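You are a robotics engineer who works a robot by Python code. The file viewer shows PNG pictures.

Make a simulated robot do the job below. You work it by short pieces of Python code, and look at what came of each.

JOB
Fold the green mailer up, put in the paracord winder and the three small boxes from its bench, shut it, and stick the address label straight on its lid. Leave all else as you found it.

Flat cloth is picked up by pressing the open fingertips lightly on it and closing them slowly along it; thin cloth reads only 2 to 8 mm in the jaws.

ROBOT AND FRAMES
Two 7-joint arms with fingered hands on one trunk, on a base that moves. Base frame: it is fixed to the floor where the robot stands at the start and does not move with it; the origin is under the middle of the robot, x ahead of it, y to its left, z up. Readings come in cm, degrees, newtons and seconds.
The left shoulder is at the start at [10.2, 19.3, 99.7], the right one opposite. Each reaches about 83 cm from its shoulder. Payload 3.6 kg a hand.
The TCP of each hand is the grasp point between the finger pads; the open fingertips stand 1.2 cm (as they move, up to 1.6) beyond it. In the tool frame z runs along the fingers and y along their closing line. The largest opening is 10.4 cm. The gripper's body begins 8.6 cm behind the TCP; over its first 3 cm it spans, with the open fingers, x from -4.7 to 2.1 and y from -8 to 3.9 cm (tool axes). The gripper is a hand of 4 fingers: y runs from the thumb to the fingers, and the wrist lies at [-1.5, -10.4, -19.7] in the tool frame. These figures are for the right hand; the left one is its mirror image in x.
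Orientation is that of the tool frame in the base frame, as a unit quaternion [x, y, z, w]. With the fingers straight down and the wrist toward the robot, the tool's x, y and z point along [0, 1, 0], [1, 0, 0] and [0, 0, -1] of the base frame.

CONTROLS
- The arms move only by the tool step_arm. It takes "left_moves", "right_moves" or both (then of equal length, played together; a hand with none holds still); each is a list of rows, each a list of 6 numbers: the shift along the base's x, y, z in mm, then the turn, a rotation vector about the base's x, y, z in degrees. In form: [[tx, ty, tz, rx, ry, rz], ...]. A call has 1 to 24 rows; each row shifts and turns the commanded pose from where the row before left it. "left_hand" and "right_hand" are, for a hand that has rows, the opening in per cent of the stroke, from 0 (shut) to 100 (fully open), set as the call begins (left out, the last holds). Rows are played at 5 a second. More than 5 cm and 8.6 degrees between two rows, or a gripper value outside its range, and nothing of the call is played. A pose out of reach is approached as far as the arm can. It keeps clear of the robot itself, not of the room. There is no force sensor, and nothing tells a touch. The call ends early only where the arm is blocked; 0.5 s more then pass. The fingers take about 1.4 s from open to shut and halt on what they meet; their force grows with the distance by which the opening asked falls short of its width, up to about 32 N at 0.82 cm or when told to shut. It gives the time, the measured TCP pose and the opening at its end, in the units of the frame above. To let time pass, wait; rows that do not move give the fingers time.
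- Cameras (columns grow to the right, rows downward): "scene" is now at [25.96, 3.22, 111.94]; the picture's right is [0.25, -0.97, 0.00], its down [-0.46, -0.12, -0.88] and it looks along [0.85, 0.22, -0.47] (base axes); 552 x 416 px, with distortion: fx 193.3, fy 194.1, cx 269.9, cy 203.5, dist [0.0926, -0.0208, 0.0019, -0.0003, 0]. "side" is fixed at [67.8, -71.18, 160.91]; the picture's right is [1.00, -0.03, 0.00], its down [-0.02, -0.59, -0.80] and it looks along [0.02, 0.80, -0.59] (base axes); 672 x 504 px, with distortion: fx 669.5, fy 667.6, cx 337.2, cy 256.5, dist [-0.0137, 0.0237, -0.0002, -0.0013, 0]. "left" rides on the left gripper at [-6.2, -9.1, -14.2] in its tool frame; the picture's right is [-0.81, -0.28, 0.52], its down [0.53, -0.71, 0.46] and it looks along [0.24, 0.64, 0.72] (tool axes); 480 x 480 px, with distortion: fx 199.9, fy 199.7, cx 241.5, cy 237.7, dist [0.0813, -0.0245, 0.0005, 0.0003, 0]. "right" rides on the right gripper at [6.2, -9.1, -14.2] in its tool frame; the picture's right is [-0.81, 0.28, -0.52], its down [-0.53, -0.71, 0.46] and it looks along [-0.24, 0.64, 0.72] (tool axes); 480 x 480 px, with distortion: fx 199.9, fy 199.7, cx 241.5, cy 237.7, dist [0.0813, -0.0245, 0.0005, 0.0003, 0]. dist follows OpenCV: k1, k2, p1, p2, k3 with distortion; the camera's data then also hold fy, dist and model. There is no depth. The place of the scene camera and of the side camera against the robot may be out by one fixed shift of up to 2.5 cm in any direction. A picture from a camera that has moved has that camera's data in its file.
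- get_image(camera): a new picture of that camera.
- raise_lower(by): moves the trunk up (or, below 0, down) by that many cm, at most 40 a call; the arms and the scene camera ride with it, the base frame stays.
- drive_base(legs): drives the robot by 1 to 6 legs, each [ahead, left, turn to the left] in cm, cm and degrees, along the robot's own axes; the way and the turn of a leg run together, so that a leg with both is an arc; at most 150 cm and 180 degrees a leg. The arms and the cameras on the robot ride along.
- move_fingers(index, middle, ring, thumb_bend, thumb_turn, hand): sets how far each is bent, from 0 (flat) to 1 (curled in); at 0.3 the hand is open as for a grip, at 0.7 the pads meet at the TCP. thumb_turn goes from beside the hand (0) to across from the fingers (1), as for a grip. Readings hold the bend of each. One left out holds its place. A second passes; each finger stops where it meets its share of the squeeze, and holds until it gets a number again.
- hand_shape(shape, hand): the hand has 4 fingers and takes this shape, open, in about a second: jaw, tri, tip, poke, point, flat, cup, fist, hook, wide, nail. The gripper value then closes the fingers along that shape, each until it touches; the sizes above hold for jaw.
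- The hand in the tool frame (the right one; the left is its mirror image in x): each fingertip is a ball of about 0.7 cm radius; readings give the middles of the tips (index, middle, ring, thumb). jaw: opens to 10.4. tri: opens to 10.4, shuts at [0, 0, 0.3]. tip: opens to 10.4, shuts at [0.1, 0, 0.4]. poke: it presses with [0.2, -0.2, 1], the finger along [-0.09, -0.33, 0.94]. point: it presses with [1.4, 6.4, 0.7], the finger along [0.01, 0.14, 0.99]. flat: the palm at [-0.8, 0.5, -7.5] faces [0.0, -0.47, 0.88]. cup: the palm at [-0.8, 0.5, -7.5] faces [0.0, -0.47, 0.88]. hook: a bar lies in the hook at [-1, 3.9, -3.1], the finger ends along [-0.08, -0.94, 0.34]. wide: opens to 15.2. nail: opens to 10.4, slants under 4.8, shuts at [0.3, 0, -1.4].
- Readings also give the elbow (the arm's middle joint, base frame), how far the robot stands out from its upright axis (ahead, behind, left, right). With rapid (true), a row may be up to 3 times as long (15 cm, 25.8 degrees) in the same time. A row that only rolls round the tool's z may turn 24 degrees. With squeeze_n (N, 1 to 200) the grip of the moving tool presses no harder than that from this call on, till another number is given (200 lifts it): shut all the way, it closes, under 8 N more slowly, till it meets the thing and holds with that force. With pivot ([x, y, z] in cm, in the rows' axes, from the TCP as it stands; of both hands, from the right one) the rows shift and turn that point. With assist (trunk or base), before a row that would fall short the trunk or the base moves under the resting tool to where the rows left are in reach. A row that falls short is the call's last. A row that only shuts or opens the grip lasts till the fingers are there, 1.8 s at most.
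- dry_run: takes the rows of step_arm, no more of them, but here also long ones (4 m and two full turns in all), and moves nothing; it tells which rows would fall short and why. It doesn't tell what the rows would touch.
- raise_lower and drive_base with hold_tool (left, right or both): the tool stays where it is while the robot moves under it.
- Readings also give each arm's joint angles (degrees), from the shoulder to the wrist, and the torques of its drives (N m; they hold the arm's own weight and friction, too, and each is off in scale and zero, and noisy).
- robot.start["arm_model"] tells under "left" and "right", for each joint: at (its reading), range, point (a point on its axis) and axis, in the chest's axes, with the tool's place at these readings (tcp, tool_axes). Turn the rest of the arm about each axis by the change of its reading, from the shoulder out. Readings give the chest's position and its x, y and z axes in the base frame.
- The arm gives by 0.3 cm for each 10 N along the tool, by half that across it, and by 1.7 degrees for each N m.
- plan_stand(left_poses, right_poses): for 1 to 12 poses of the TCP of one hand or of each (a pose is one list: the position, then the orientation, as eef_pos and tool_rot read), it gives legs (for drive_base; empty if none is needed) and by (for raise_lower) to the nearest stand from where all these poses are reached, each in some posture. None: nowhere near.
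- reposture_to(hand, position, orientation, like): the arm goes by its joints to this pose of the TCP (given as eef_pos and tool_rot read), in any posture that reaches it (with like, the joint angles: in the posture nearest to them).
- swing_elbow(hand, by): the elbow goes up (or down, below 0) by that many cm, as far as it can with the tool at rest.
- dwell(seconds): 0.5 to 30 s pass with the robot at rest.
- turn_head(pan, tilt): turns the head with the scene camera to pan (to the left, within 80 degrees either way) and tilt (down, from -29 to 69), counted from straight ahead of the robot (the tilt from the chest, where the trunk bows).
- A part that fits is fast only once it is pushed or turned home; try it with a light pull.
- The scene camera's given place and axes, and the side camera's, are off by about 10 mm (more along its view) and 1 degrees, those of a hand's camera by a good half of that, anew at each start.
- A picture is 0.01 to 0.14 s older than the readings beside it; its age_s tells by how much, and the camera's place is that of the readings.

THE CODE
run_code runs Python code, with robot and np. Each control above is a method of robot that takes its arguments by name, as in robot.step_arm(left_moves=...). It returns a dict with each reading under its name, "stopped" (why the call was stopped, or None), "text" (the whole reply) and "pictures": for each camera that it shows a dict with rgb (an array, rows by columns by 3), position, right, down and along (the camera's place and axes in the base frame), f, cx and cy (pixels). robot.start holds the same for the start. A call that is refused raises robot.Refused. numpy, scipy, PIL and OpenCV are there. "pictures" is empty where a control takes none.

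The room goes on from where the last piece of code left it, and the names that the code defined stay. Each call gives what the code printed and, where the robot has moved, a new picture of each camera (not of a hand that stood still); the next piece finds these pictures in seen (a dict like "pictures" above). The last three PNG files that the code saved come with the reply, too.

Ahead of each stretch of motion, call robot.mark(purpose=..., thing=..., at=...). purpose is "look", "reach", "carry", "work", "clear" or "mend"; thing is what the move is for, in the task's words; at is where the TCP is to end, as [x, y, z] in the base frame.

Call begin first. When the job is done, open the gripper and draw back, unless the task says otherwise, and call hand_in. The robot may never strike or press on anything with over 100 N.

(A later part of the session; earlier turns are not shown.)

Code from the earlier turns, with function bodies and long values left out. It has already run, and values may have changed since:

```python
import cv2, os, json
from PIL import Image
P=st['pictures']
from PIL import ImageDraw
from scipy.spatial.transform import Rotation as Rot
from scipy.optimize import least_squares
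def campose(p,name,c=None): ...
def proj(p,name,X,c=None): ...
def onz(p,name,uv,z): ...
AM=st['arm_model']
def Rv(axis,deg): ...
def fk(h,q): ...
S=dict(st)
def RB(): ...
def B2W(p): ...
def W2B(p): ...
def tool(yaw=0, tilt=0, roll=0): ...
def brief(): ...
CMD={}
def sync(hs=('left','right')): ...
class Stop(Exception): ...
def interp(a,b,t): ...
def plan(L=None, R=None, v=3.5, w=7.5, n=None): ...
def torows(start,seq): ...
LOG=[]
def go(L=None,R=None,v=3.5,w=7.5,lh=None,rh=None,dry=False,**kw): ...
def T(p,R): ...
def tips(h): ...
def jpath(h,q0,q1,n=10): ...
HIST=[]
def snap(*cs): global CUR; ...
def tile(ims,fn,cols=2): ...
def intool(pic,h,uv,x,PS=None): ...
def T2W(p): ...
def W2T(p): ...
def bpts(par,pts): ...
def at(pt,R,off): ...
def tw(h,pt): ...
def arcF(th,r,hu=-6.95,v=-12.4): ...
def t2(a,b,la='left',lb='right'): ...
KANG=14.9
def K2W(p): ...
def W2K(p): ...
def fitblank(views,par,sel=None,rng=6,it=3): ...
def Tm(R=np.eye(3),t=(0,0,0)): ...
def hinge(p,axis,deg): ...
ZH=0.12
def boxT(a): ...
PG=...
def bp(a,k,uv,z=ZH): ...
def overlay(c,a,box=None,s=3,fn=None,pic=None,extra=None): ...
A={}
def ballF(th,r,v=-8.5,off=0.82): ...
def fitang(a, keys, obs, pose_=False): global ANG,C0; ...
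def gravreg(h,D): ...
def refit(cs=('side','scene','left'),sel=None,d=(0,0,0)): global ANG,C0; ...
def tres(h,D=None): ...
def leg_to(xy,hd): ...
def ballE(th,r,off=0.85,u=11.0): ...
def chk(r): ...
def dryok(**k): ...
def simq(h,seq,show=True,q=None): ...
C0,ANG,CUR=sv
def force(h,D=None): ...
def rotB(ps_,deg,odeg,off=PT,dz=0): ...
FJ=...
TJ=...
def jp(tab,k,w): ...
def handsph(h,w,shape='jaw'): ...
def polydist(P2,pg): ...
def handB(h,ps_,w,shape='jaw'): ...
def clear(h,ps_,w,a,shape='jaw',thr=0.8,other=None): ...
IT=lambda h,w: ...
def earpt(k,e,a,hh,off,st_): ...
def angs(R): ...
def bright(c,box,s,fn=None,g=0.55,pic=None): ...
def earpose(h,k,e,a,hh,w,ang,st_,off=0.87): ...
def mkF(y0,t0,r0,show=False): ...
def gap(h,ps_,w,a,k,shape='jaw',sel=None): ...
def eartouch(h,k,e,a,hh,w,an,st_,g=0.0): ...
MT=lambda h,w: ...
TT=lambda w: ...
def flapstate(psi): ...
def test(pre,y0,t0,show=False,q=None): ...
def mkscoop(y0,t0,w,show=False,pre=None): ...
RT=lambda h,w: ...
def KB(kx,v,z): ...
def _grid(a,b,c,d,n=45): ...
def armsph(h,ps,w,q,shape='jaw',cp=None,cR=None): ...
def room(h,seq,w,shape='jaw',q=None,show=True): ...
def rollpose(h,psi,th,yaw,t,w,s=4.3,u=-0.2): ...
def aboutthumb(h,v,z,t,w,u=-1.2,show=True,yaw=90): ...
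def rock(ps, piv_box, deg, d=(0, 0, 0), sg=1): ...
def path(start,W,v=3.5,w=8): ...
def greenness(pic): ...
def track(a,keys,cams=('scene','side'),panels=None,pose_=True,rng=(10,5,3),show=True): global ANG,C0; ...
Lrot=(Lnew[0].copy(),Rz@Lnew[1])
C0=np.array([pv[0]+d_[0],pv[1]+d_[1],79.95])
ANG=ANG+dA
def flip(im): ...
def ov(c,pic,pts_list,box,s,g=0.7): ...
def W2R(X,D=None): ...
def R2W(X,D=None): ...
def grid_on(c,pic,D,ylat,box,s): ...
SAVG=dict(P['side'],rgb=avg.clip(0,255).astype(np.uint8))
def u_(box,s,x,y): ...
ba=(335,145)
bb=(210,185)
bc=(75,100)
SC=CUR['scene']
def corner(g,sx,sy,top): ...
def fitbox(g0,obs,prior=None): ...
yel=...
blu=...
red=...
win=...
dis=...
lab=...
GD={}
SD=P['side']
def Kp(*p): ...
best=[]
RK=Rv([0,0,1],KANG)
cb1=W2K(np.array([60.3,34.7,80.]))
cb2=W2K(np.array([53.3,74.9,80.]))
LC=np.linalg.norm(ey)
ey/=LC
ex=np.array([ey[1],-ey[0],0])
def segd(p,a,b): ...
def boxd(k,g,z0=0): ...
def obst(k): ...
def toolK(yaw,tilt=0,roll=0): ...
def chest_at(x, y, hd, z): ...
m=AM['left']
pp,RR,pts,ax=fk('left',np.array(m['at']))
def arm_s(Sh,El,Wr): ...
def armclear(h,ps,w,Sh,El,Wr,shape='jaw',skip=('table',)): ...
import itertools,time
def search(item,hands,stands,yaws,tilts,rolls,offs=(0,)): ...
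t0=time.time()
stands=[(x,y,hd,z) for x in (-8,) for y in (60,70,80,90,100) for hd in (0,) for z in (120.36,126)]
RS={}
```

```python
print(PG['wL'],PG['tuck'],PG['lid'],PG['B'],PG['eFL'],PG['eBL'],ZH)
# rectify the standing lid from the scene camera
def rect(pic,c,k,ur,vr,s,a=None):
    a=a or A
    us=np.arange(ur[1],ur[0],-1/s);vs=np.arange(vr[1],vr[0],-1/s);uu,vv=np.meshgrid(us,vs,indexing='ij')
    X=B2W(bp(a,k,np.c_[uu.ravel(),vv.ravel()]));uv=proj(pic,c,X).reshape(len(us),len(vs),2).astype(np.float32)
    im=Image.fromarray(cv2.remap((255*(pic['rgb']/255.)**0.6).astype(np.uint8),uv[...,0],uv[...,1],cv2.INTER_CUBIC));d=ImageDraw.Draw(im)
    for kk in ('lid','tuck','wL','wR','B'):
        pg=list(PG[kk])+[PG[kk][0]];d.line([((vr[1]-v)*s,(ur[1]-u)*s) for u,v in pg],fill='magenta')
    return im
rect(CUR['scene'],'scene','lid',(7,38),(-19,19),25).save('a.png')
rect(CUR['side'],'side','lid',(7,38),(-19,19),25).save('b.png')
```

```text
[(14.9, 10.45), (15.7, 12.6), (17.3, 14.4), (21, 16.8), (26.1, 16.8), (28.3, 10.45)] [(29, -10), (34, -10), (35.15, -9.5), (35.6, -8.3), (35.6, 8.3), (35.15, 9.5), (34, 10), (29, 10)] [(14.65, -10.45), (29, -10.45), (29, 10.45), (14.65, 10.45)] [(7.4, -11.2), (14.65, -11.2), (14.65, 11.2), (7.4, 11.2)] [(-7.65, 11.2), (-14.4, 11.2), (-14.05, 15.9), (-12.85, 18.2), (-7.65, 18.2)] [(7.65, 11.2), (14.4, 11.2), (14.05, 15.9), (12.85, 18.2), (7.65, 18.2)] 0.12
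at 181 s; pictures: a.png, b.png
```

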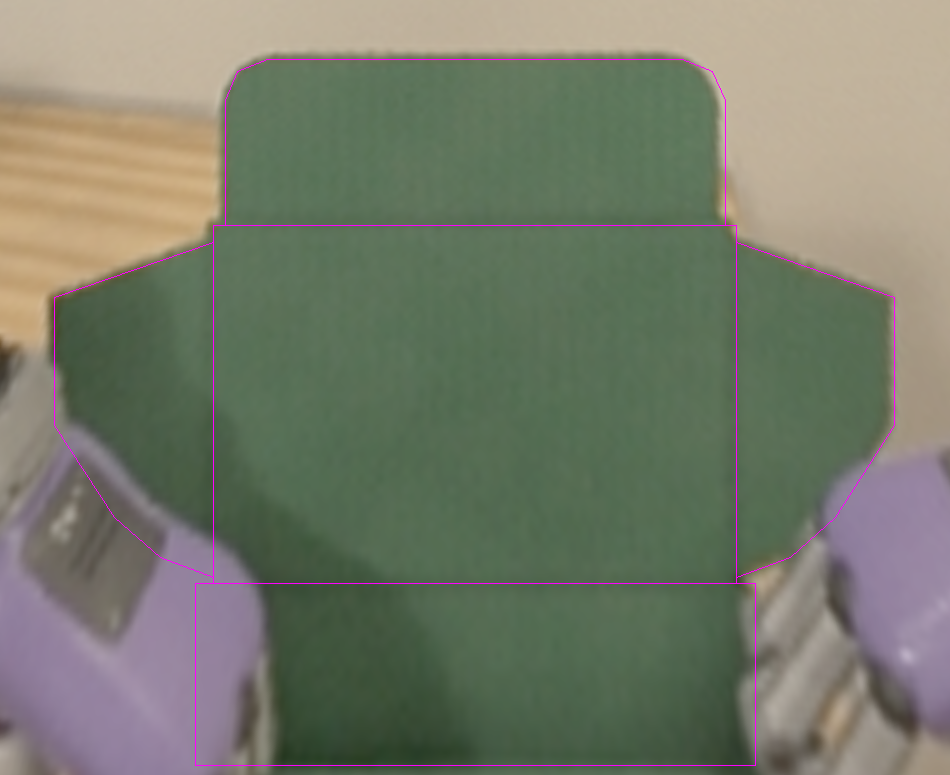

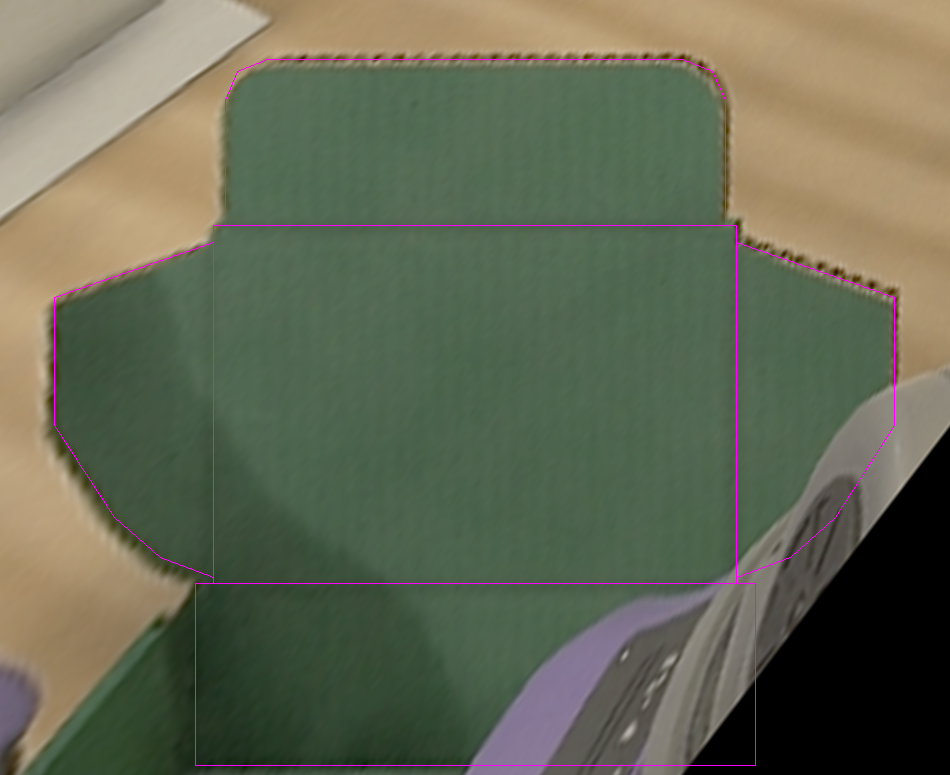

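```python
print(FJ,TJ)
def elbows(h,Sh,Wr,sws):
    sg=1 if h=='left' else -1;L=np.linalg.norm(Wr-Sh)
    a=(31.34**2-28.95**2+L*L)/(2*L);rr=np.sqrt(max(31.34**2-a*a,0));e=(Wr-Sh)/L
    up=np.array([0,0,1.])-e*e[2];up/=np.linalg.norm(up);out=np.cross(up,e)*sg
    return [Sh+a*e+rr*(up*np.cos(np.radians(sw))+out*np.sin(np.radians(sw))) for sw in sws]
def grasps(item,h,yaws,rolls,offs=(0,),tl=0):
    g=GD[item];sg=1 if h=='left' else -1;out=[]
    for yaw,ro,of in itertools.product(yaws,rolls,offs):
        R=toolK(yaw,tl,ro);p=K2W(np.array([g[0],g[1],1.1])+Rv([0,0,1],g[2])@[of,0,0])
        sk=(yaw-g[2])%180-90
        n,c,r=handsph(h,min(10.4,g[4]/np.cos(np.radians(sk))+2.5));o=obst(W2K(p+c@R.T));d0=min((d-r).min() for k,d in o.items() if k!='table')
        if d0>1.5: out.append((d0,yaw,round(sk),ro,of,p,R,p+R@[1.5*sg,-10.44,-19.72]))
    return out
def bestfor(h,gs,st,sws=(0,20,40,60,80,100)):
    sg=1 if h=='left' else -1;cp,cR=chest_at(*st);Sh=cp+cR@[2,19.26*sg,0];res=[]
    for d0,yaw,sk,ro,of,p,R,Wr in gs:
        L=np.linalg.norm(Wr-Sh)
        if not 28<L<57: continue
        for sw,El in zip(sws,elbows(h,Sh,Wr,sws)):
            n2,c2,r2=arm_s(Sh,El,Wr);o=obst(W2K(c2));d=min((d-r2).min() for d in o.values())
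            f=(Wr-El)/28.95;q6=np.degrees(np.arccos(f@(R@[0,0.602,0.799])))
            if q6<110: res.append((round(min(d,d0),1),round(d0,1),round(d,1),yaw,sk,ro,of,sw,round(L),round(q6)))
    return sorted(res,key=lambda x:-x[0]+abs(x[4])*0.01+abs(x[5])*0.01)[:1]
GS={('winder','left'):grasps('winder','left',(-165,-150,-135,-45,-30,30,45),(-20,-10,0,10,20,30),(0,1.5)),
    ('winder','right'):grasps('winder','right',(165,150,135,45,30,-30,-45),(-30,-20,-10,0,10,20),(0,-1.5)),
    ('red','left'):grasps('red','left',(-132,-117,-102,-87),(-10,0,10,20,30),(0,)),
    ('red','right'):grasps('red','right',(48,63,78,93),(-30,-20,-10,0,10),(0,))}
print({k:len(v) for k,v in GS.items()})
for st in [(-8,y,hd,z) for z in (120.36,) for hd in (0,-15) for y in (66,72,78,84,90)]:
    print(st)
    for k,gs in GS.items():
        b=bestfor(k[1],gs,st);print('   ',k,[tuple(float(x) for x in r_) for r_ in b])
```

```text
{'mcp': [(3.2, -8.0), (3.2, -8.0), (3.2, -8.0), (3.2, -8.0)], 'pip': [(3.0, -3.4), (4.25, -3.6), (5.5, -3.9), (6.3, -4.4)], 'dip': [(1.7, -1.0), (3.94, -1.1), (6.0, -1.3), (7.5, -2.4)], 'tip': [(0.7, 0.4), (3.26, 0.38), (5.85, 0.35), (8.1, -1.3)]} {'base': [(-2.0, -7.2), (-2.5, -7.2), (-3.1, -7.1), (-3.6, -6.9)], 'mp': [(-2.3, -4.6), (-3.2, -4.6), (-3.9, -4.5), (-4.4, -4.5)], 'ip': [(-2.0, -1.5), (-4.1, -1.7), (-5.1, -1.2), (-6.7, -2.2)], 'tip': [(-0.75, 0.3), (-3.4, 0.2), (-5.9, 0.25), (-8.26, -1.25)]}
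{('winder', 'left'): 21, ('winder', 'right'): 11, ('red', 'left'): 15, ('red', 'right'): 6}
(-8, 66, 0, 120.36)
    ('winder', 'left') [(1.7, 2.6, 1.7, -135.0, 46.0, 20.0, 1.5, 0.0, 54.0, 71.0)]
    ('winder', 'right') [(0.6, 2.3, 0.6, 45.0, 46.0, 20.0, 0.0, 40.0, 54.0, 13.0)]
    ('red', 'left') [(2.2, 4.1, 2.2, -117.0, 0.0, 30.0, 0.0, 80.0, 52.0, 67.0)]
    ('red', 'right') []
(-8, 72, 0, 120.36)
    ('winder', 'left') [(2.1, 2.6, 2.1, -135.0, 46.0, 20.0, 1.5, 0.0, 52.0, 66.0)]
    ('winder', 'right') [(2.1, 2.3, 2.1, 135.0, -44.0, -20.0, 0.0, 20.0, 56.0, 53.0)]
    ('red', 'left') [(4.1, 4.1, 4.2, -117.0, 0.0, 30.0, 0.0, 60.0, 50.0, 51.0)]
    ('red', 'right') []
(-8, 78, 0, 120.36)
    ('winder', 'left') [(2.3, 2.6, 2.3, -135.0, 46.0, 20.0, 1.5, 0.0, 52.0, 63.0)]
    ('winder', 'right') [(2.3, 2.3, 3.0, 135.0, -44.0, -20.0, 0.0, 0.0, 54.0, 57.0)]
    ('red', 'left') [(4.5, 4.5, 4.6, -117.0, 0.0, 20.0, 0.0, 60.0, 49.0, 50.0)]
    ('red', 'right') [(0.2, 5.1, 0.2, 93.0, 30.0, 0.0, 0.0, 20.0, 57.0, 39.0)]
(-8, 84, 0, 120.36)
    ('winder', 'left') [(2.1, 2.6, 2.1, -135.0, 46.0, 20.0, 1.5, 0.0, 52.0, 60.0)]
code153:22: RuntimeWarning: invalid value encountered in arccos
  f=(Wr-El)/28.95;q6=np.degrees(np.arccos(f@(R@[0,0.602,0.799])))
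    ('winder', 'right') [(2.3, 2.3, 3.7, 135.0, -44.0, -20.0, 0.0, 0.0, 53.0, 58.0)]
    ('red', 'left') [(5.8, 6.2, 5.8, -87.0, 30.0, 0.0, 0.0, 80.0, 49.0, 48.0)]
    ('red', 'right') [(1.6, 4.5, 1.6, 78.0, 15.0, 10.0, 0.0, 20.0, 54.0, 35.0)]
(-8, 90, 0, 120.36)
    ('winder', 'left') [(2.6, 3.1, 2.6, -135.0, 46.0, 30.0, 1.5, 100.0, 51.0, 56.0)]
    ('winder', 'right') [(2.3, 2.3, 3.9, 135.0, -44.0, -20.0, 0.0, 0.0, 52.0, 60.0)]
    ('red', 'left') [(6.2, 6.2, 6.5, -87.0, 30.0, 0.0, 0.0, 60.0, 48.0, 34.0)]
    ('red', 'right') [(2.4, 4.5, 2.4, 78.0, 15.0, 10.0, 0.0, 20.0, 52.0, 35.0)]
(-8, 66, -15, 120.36)
    ('winder', 'left') [(3.1, 3.7, 3.1, 45.0, 46.0, 20.0, 1.5, 0.0, 42.0, 41.0)]
    ('winder', 'right') [(-2.9, 1.7, -2.9, 45.0, 46.0, 10.0, -1.5, 20.0, 57.0, 18.0)]
    ('red', 'left') [(2.3, 3.5, 2.3, -102.0, 15.0, 0.0, 0.0, 0.0, 52.0, 68.0)]
    ('red', 'right') []
(-8, 72, -15, 120.36)
    ('winder', 'left') [(2.9, 3.1, 2.9, -135.0, 46.0, 30.0, 1.5, 0.0, 47.0, 60.0)]
    ('winder', 'right') [(-1.4, 1.7, -1.4, 45.0, 46.0, 10.0, -1.5, 20.0, 54.0, 14.0)]
    ('red', 'left') [(4.1, 4.1, 4.3, -117.0, 0.0, 30.0, 0.0, 60.0, 47.0, 49.0)]
    ('red', 'right') []
(-8, 78, -15, 120.36)
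    ('winder', 'left') [(3.1, 3.1, 3.3, -135.0, 46.0, 30.0, 1.5, 0.0, 46.0, 56.0)]
    ('winder', 'right') [(-0.6, 1.7, -0.6, 45.0, 46.0, 10.0, -1.5, 20.0, 52.0, 14.0)]
    ('red', 'left') [(4.7, 5.7, 4.7, -102.0, 15.0, 10.0, 0.0, 80.0, 45.0, 53.0)]
    ('red', 'right') []
(-8, 84, -15, 120.36)
    ('winder', 'left') [(3.1, 3.1, 3.4, -135.0, 46.0, 30.0, 1.5, 0.0, 46.0, 53.0)]
    ('winder', 'right') [(-0.4, 1.7, -0.4, 45.0, 46.0, 10.0, -1.5, 20.0, 51.0, 16.0)]
    ('red', 'left') [(6.2, 6.2, 6.2, -87.0, 30.0, 0.0, 0.0, 60.0, 45.0, 35.0)]
    ('red', 'right') [(-2.1, 2.3, -2.1, 78.0, 15.0, 0.0, 0.0, 20.0, 57.0, 32.0)]
(-8, 90, -15, 120.36)
    ('winder', 'left') [(3.1, 3.1, 3.2, -135.0, 46.0, 30.0, 1.5, 0.0, 46.0, 51.0)]
    ('winder', 'right') [(0.0, 2.3, 0.0, 135.0, -44.0, -20.0, 0.0, 0.0, 57.0, 70.0)]
    ('red', 'left') [(6.2, 6.2, 6.8, -87.0, 30.0, 0.0, 0.0, 40.0, 44.0, 24.0)]
    ('red', 'right') [(-0.9, 2.3, -0.9, 78.0, 15.0, 0.0, 0.0, 20.0, 54.0, 31.0)]
at 181 s; pictures: none, as the robot has not moved
```

```python
print(W2K(CUR['scene']['position']),W2R(CUR['scene']['position']))
def toolR(yaw,tilt=0,roll=0,D=None): return tool(yaw+(D or S)['robot x, y, heading'][2]-ANG,tilt,roll)
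sh=RK@np.array([4.4,21.4,0]);L0=CMD['left'];Ln=(Lrot[0]+[0,0,0.15],Lrot[1]);L1=(Ln[0]+sh,Ln[1])
print(W2B(L0[0]),W2B(Ln[0]),W2B(L1[0]),angs(L0[1]),angs(Ln[1]))
r1=(CMD['right'][0]+RB()@np.array([-0.3,-1.2,3]),CMD['right'][1])
r2=(R2W((30,-30,92)),toolR(65,5,0));r3=(R2W((20,-42,89)),toolR(35,0,0));r4=(R2W((10,-45,85)),toolR(10,0,0))
LW=[Ln,interp(Ln,L1,0.45),interp(Ln,L1,0.8),L1];RW=[r1,r2,r3,r4]
_=simq('right',RW);_=simq('left',LW)
room('left',LW,1)
dryok(L=LW,R=RW)
```

```text
[-17.32  10.48  47.63] [ 18.28  -0.16 127.53]
[-0.68 11.11  4.6 ] [-0.68 11.11  5.85] [ 6.94 31.59  5.85] [-101.2   -0.     0. ] [-101.2   -0.     0. ]
[ 55.  46. -27. 107.  93. -83. -55.] 0.0 el [-25. -40.  21.] wr [  0. -28.  29.]
[   9.   37.   36.  129.   88. -100.  -49.] 0.0 el [-43. -38.  16.] wr [-18. -41.  31.]
[  -8.   23.   66.  126.   82. -101.  -54.] 0.0 el [-53. -32.  16.] wr [-32. -48.  29.]
[-15.   4.  80. 125.  78. -95. -58.] 0.0 el [-58. -23.  16.] wr [-44. -47.  25.]
[ 69.  45. -52. 103.  90. -76. -57.] 0.0 el [-19.  40.  23.] wr [ 3. 21. 26.]
[ 69.  50. -48.  91.  98. -81. -73.] 0.0 el [-20.  43.  25.] wr [ 6. 30. 26.]
[ 72.  51. -46.  76. 101. -88. -86.] 0.0 el [-19.  43.  27.] wr [ 9. 37. 26.]
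[ 76.  50. -46.  65. 101. -92. -94.] 0.0 el [-18.  43.  27.] wr [10. 42. 26.]
0 [ 69.  45. -52. 103.  90. -76. -57.] err 0.0 card wrist 26.8 table idxtip 4.8
1 [ 69.  50. -48.  91.  98. -81. -73.] err 0.0 card wrist 17.9 table idxtip 4.8
2 [ 72.  51. -46.  76. 101. -88. -86.] err 0.0 card wrist 11.9 table idxtip 4.8
3 [ 76.  50. -46.  65. 101. -92. -94.] err 0.0 card wrist 9.1 table idxtip 4.8
dry 16 every row is in reach
left fingertips at the last pose, as now bent (base frame): [[61.7, 17.1, 85.4], [63.0, 17.6, 85.4], [64.9, 18.3, 85.8], [61.6, 19.1, 85.5]]
right fingertips at the last pose, as now bent (base frame): [[56.3, -66.1, 84.7], [57.3, -67.5, 84.7], [58.2, -68.8, 85.0], [52.9, -69.0, 84.7]]
at 181 s; pictures: scene, side
```

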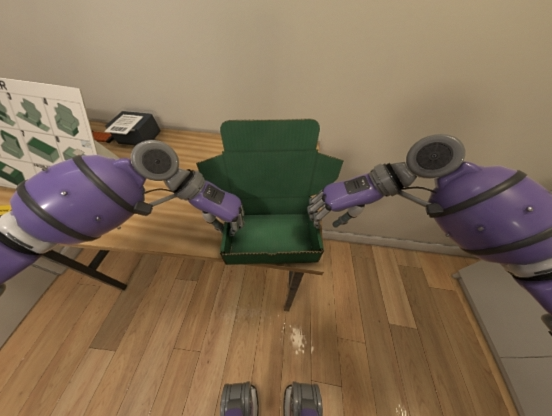

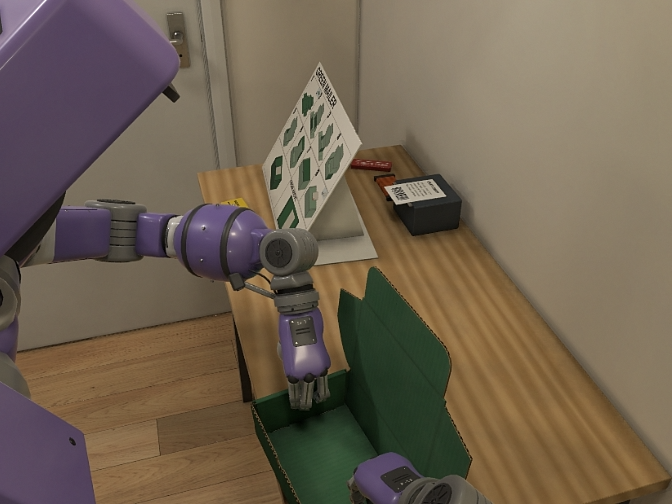

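```python
Ln=(Lrot[0]+[0,0,-0.1],Lrot[1]);L1=(Ln[0]+sh,Ln[1])
LW=[Ln,interp(Ln,L1,0.45),interp(Ln,L1,0.8),L1]
robot.mark(purpose='carry',thing='green mailer',at=list(map(float,L1[0].round(1))))
try:
    r=go(L=LW,R=RW,v=[1.7,3.6,3.6,3.0],w=8)
except Stop as e: print('STOP',e)
brief();print(force('left'))
snap()
C0old,ANGold=C0.copy(),ANG
C0=C0+sh
track(A,['F','B','lid'],('scene','side'),rng=(14,7,3))
overlay('side',A,(200,150,480,430),3,'a.png');overlay('scene',A,(60,60,340,300),3.5,'b.png')
```

```text
t 185.1 stop None robot [28.42, -30.06, 22.5] chest [32.62, -28.55, 120.38] bow 23.8
left B [ 6.81 31.59  5.47] w 0.23 wide q [74.4, 50.4, -44.8, 66.2, 99.9, -91.9, -93.6] elbow [-18.39  42.53  26.67]
right B [-34.26 -43.84   4.83] w 3.17 jaw q [-35.3, 9.4, 69.0, 124.8, 87.9, -71.6, -55.6] elbow [-63.69 -25.28  23.95]
[ 0.5 -1.3  0.4]
{'F': 85.0, 'B': 85.9, 'lid': -1.1} [67.12  7.86 79.95] 23.79 n 488 med 0.43 K [11.7 34.9  0. ]
at 185 s; pictures: scene, right, left, side, a.png, b.png
```

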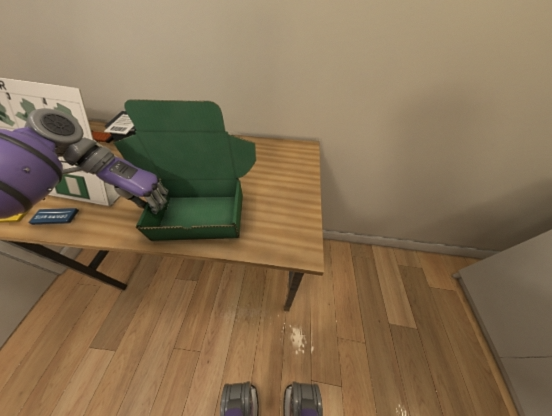

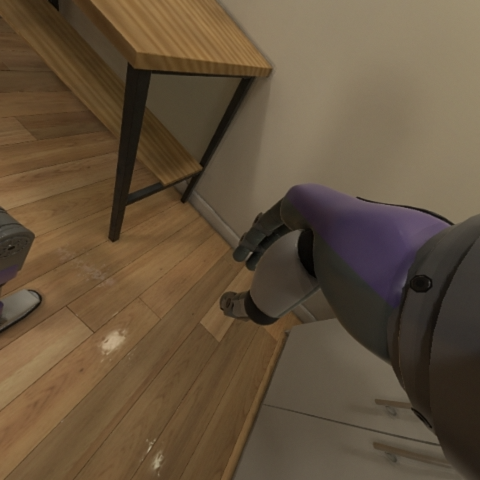

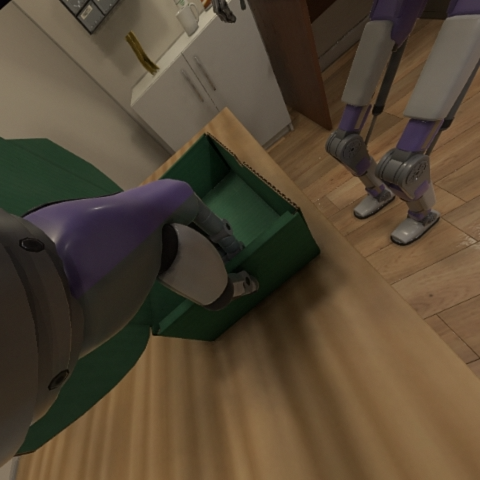

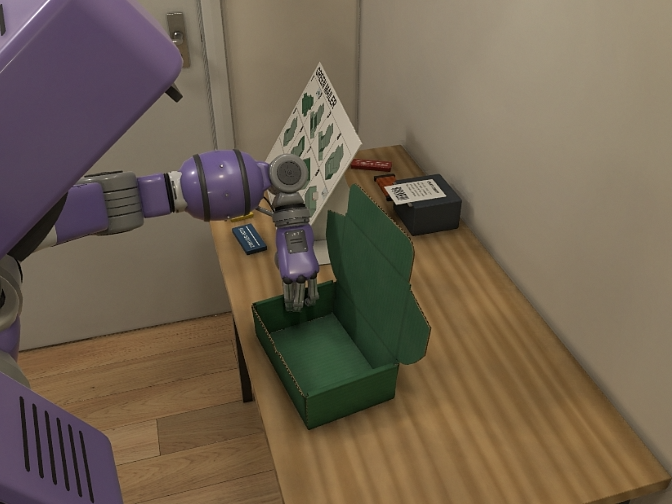

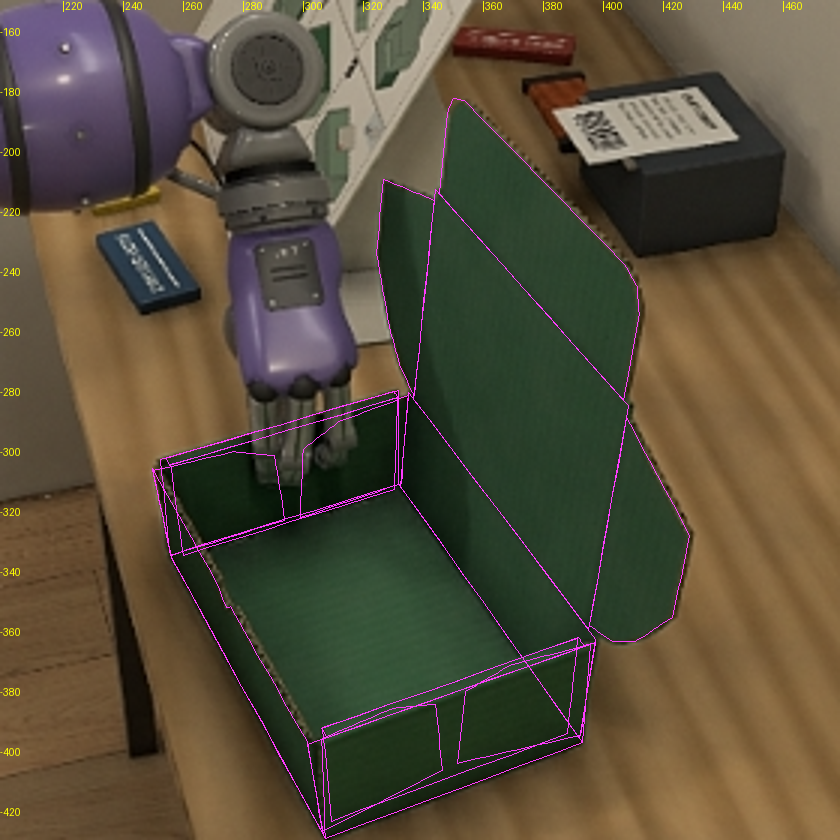

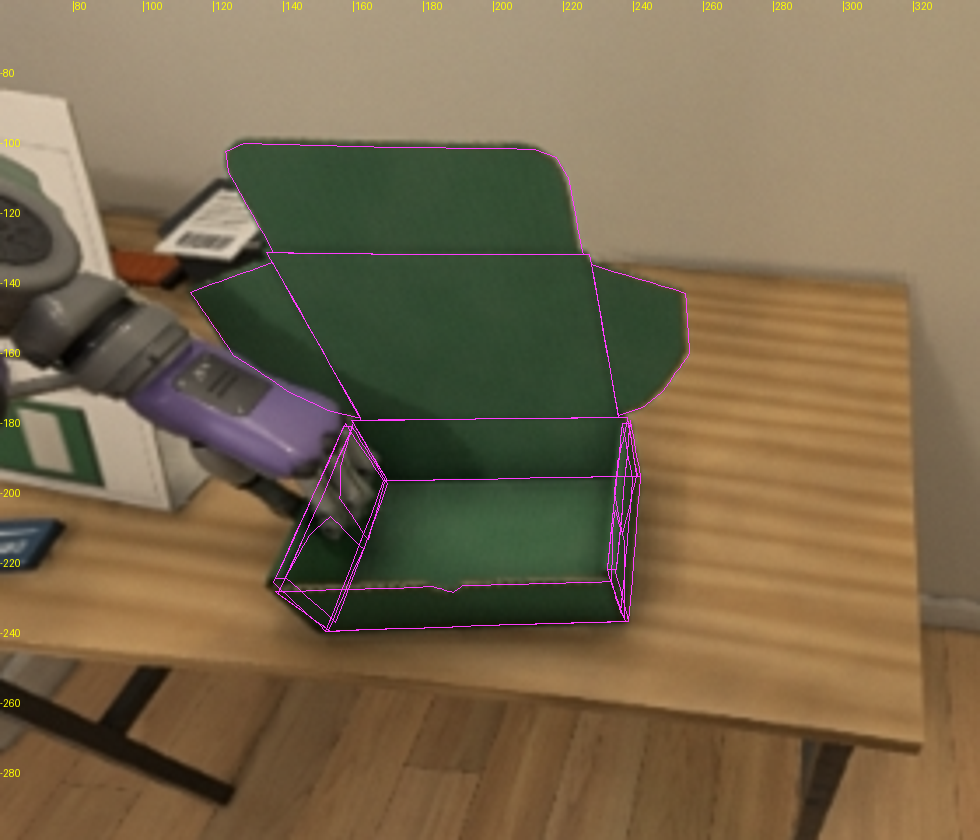

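```python
for D in LOG[:14]:
    for h in ('left','right'):
        p=np.array(D[h+'_eef_pos']);R=Rot.from_quat(D[h+'_tool_rot']).as_matrix()
        tp=p+np.array(D[h+'_fingertips'])@R.T
        if tp[:,2].min()<81.6: print(D['t'],h,p[2],D[h+'_width'],D[h+'_shape'],(tp[:,2]-79.95).round(2),force(h,D),np.degrees(np.arccos(-R[2,2])).round())
# refine the near goods with the scene pictures
def gpoly(g): return [corner(g,*k) for k in ((1,1,1),(1,-1,1),(-1,-1,1),(-1,1,1),(1,1,1))]
Lg=[(gpoly(GD[n]),'magenta') for n in GD]
tile([ov('scene',P['scene'],Lg,(25,225,165,275),10),ov('scene',CUR['scene'],Lg,(0,190,140,240),10),ov('scene',HIST[0][1]['scene'],Lg,(30,215,170,265),10)],'a.png',1)
```

```text
20.2 left 81.43 5.05 jaw [1.12 1.07 1.5  1.28] [-0.2 -0.8 -4.1] 0.0
21.9 left 81.39 4.86 jaw [1.08 1.15 1.45 1.12] [-2.  -2.3 -2.7] 0.0
23.7 left 81.47 5.21 jaw [1.18 1.23 1.53 1.23] [ 0.9 -0.2 -2.2] 1.0
23.7 right 80.55 4.53 nail [2.41 5.23 5.97 1.62] [-0.1 -0.1  0.7] 8.0
24.9 left 81.51 5.24 jaw [1.2  1.25 1.55 1.28] [ 0.5 -0.9 -4.3] 0.0
24.9 right 79.7 4.53 nail [1.54 4.38 5.12 0.79] [ 0.3 -0.5 -0.6] 8.0
25.5 left 81.46 5.22 jaw [1.18 1.23 1.54 1.26] [-0.2 -0.9 -3.4] 0.0
25.5 right 79.78 4.53 nail [1.62 4.46 5.2  0.87] [ 2.9  0.6 -7.7] 8.0
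26.6 left 81.49 5.18 jaw [1.14 1.24 1.55 1.2 ] [ 0.3 -0.7 -3.1] 0.0
26.6 right 79.63 4.62 nail [1.46 4.32 5.06 0.73] [ 4.1  0.7 -4.1] 8.0
28.1 left 81.51 5.22 jaw [1.2  1.26 1.57 1.19] [-0.5 -1.3 -3.2] 0.0
31.2 left 79.6 15.16 wide [0.95 1.34 2.31 0.96] [-0.5 -2.5 -1. ] 20.0
33.9 left 79.71 15.16 wide [0.97 1.49 2.46 1.08] [-2.7 -0.8  1.5] 20.0
36.2 left 79.48 15.16 wide [0.86 1.21 2.18 1.02] [-1.8  0.3  1.4] 20.0
38.5 left 79.58 15.16 wide [0.87 1.36 2.33 1.01] [-4.  -0.6  1.1] 20.0
41.0 left 79.64 15.16 wide [1.04 1.43 2.41 1.08] [-2.6  0.1 -0.6] 20.0
41.0 right 79.25 4.42 nail [ 2.09  3.11  3.6  -1.16] [0.8 0.  0.7] 32.0
43.0 left 79.81 15.13 wide [1.13 1.56 2.54 1.16] [-3.2  0.9 -4.7] 20.0
at 185 s; pictures: a.png
```

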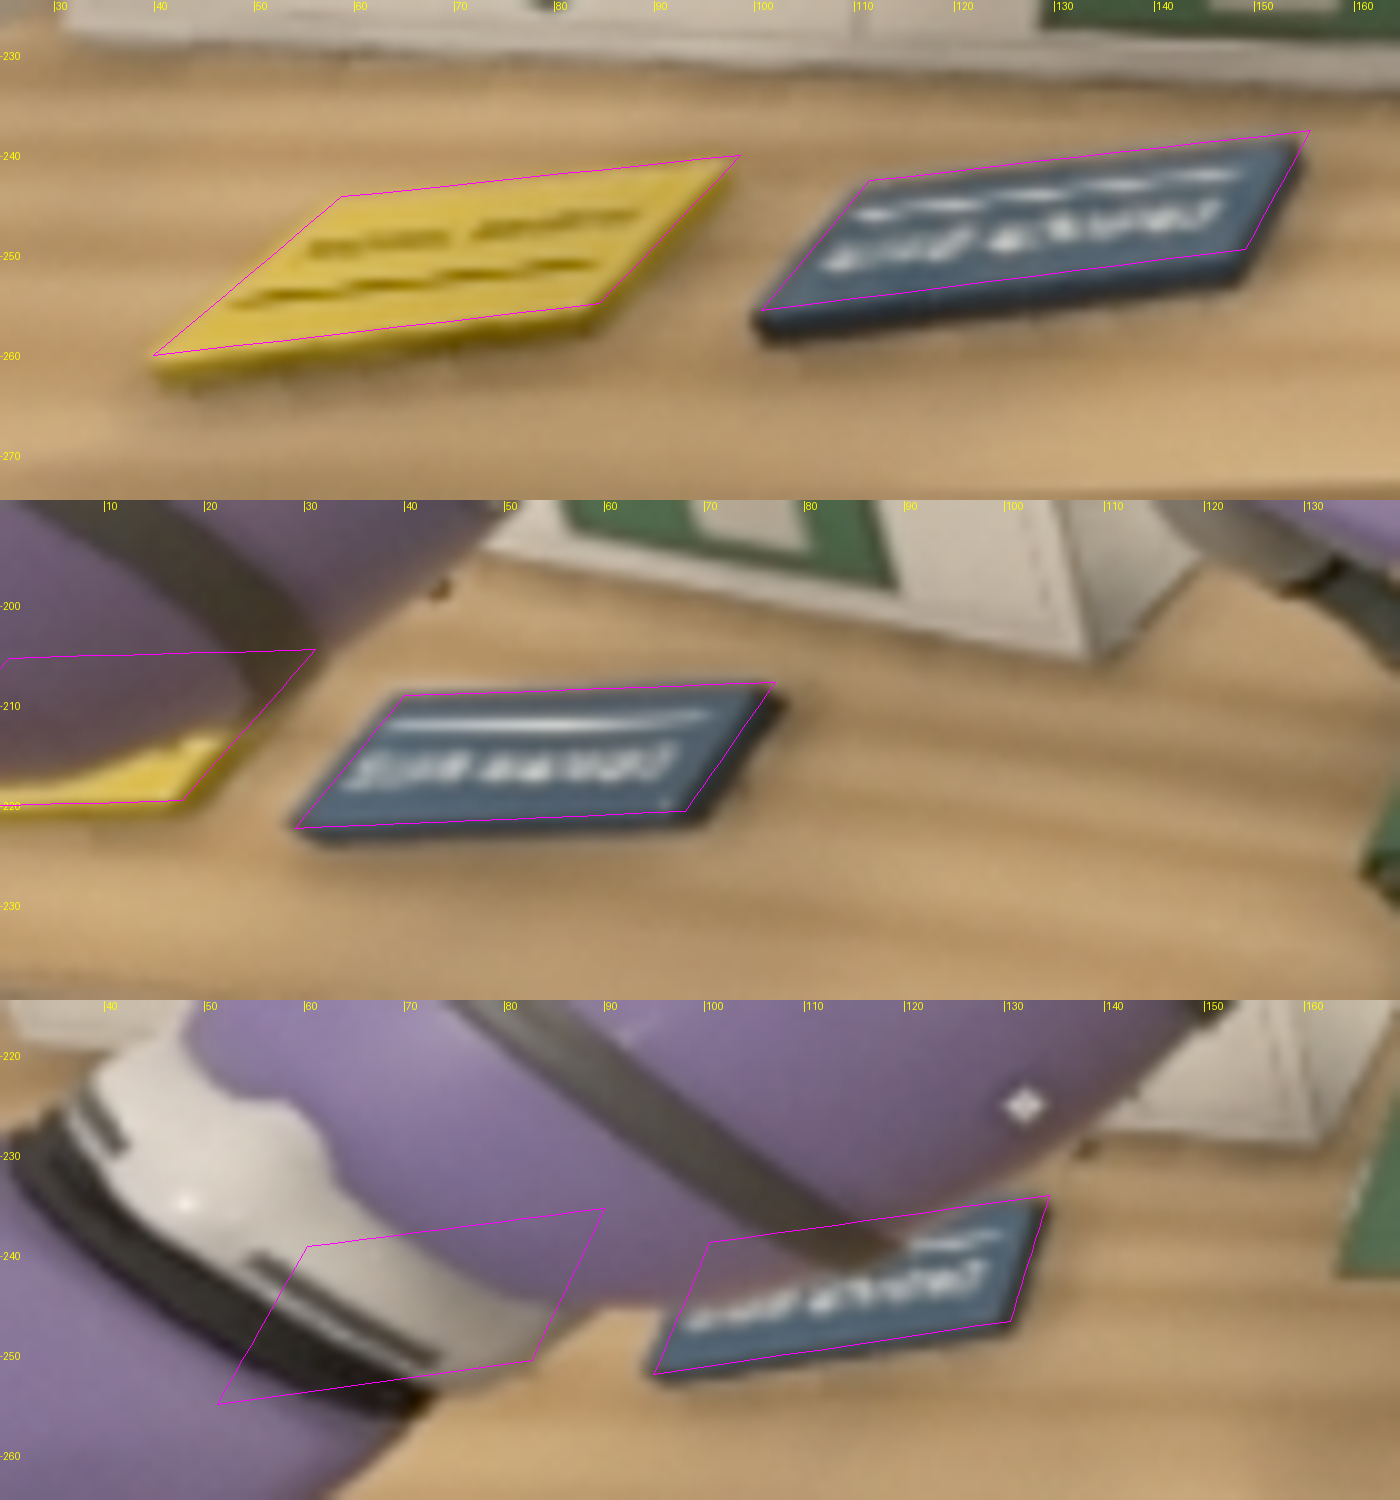

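```python
def gpose(n,z=1.05,yawoff=-90,roll=0,tilt=0,yaw=None,off=0,xo=0.3):
    g=GD[n];R=toolK(g[2]+yawoff if yaw is None else yaw,tilt,roll)
    p=K2W(np.array([g[0],g[1],0.05+z])+Rv([0,0,1],g[2])@[off,0,0]);xh=R[:,0]*[1,1,0]
    return (p-xo*xh,R)
def up(ps,dz): return (ps[0]+[0,0,dz],ps[1])
leg=[5.0,30.0,0.0];dW=Rv([0,0,1],S['robot x, y, heading'][2])@np.array([5,30,0.])
gb=gpose('blue');pre=(gb[0]-dW+[0,0,11.5],gb[1])
L0=CMD['left'];l1=up(L0,4.2);l2=interp(up(L0,6.5),pre,0.4)
W_=[l1,l2,pre]
print(W2B(pre[0]),angs(pre[1]))
for ps in path(L0,W_,2,8): print(W2B(ps[0]).round(1),clear('left',ps,4.5,A,'jaw',1.2))
_=simq('left',W_);dryok(L=W_)
```

```text
[-4.57  9.58 12.55] [ 1.1 -0.   0. ]
[-0.3 11.1  7. ] 
[-0.3 11.1  8.4] 
[-0.3 11.1  9.8] 
[-0.6 11.  10.2] 
[-0.9 10.9 10.6] 
[-1.2 10.8 11. ] 
[-1.5 10.7 11.5] 
[-1.7 10.6 11.9] 
[-2.  10.5 12.3] 
[-2.3 10.4 12.3] 
[-2.7 10.3 12.3] 
[-3.  10.2 12.4] 
[-3.3 10.  12.4] 
[-3.6  9.9 12.4] 
[-3.9  9.8 12.5] 
[-4.3  9.7 12.5] 
[-4.6  9.6 12.5] 
[ 78.  52. -44.  69. 101. -95. -89.] 0.0 el [-26.  23.  28.] wr [ 3. 21. 30.]
[ 65.  70. -40.  98. 100. -64. -44.] 0.0 el [-34.  28.  31.] wr [-6. 20. 32.]
[ 39.  69. -18. 128.  45. -73.  46.] 0.0 el [-38.  28.  29.] wr [-15.  11.  32.]
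dry 17 every row is in reach
left fingertips at the last pose, as now bent (base frame): [[59.8, 14.3, 92.0], [59.0, 15.5, 92.1], [57.9, 17.2, 92.5], [57.9, 13.8, 92.2]]
at 185 s; pictures: scene, side
```

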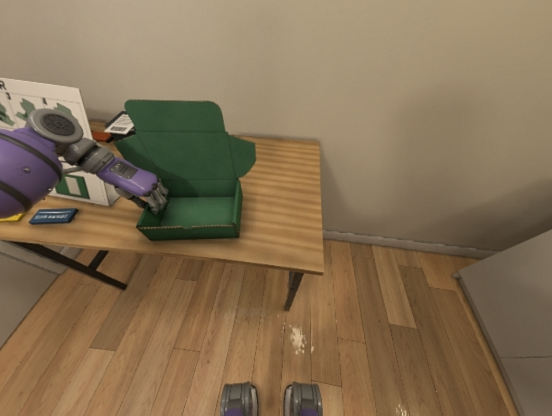

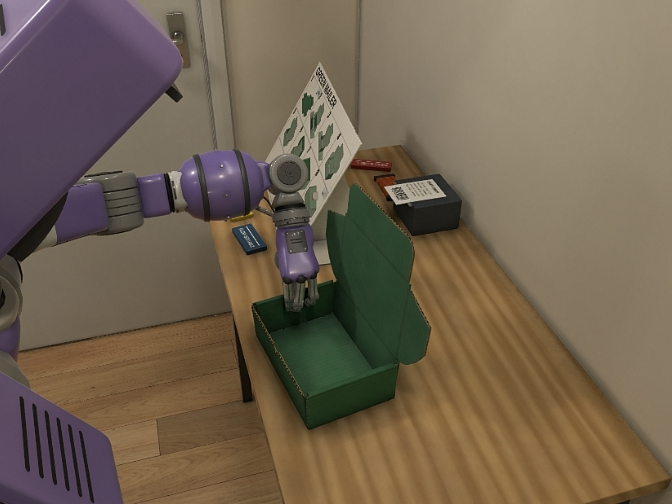

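```python
L0=CMD['left'];l1=up(L0,4.0);l2=T((-1.5,12.5,13),tool(-70,0,0))
robot.mark(purpose='clear',thing='green mailer',at=list(map(float,l2[0].round(1))))
try:
    r=go(L=[L0],lh=30,squeeze_n=200)
    r=go(L=[l1,l2],v=[2.2,2.5],w=8,lh=47)
    robot.mark(purpose='reach',thing='blue small box',at=list(map(float,gb[0].round(1))))
    r=robot.drive_base(legs=[[5,22,0]]);chk(r);sync()
    r=robot.turn_head(pan=25,tilt=52);chk(r)
except Stop as e: print('STOP',e)
brief();print(S['left_fingertips'],W2K(np.r_[S['robot x, y, heading'][:2],0]))
snap()
Lg=[(gpoly(GD[n]),'magenta') for n in GD]
ov('scene',CUR['scene'],Lg,(100,80,420,330),4).save('a.png');ov('left',CUR['left'],Lg,(0,0,480,480),2).save('b.png')
```

```text
t 192.1 stop None robot [24.88, -8.17, 22.5] chest [29.01, -6.31, 120.18] bow 23.9
left B [ 4.11 34.1  13.07] w 6.87 wide q [68.6, 67.5, -39.3, 89.5, 104.6, -74.2, -57.9] elbow [-26.46  49.39  30.68]
right B [-36.1  -42.6    4.95] w 3.17 jaw q [-35.3, 9.5, 69.2, 125.0, 88.1, -71.7, -55.5] elbow [-65.72 -24.13  24.11]
[[-0.64, 4.27, 0.44], [1.11, 4.27, 0.27], [2.71, 4.31, -0.06], [-0.01, -4.34, 0.35]] [-33.24  30.28 -79.9 ]
at 192 s; pictures: scene, right, left, side, a.png, b.png
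```

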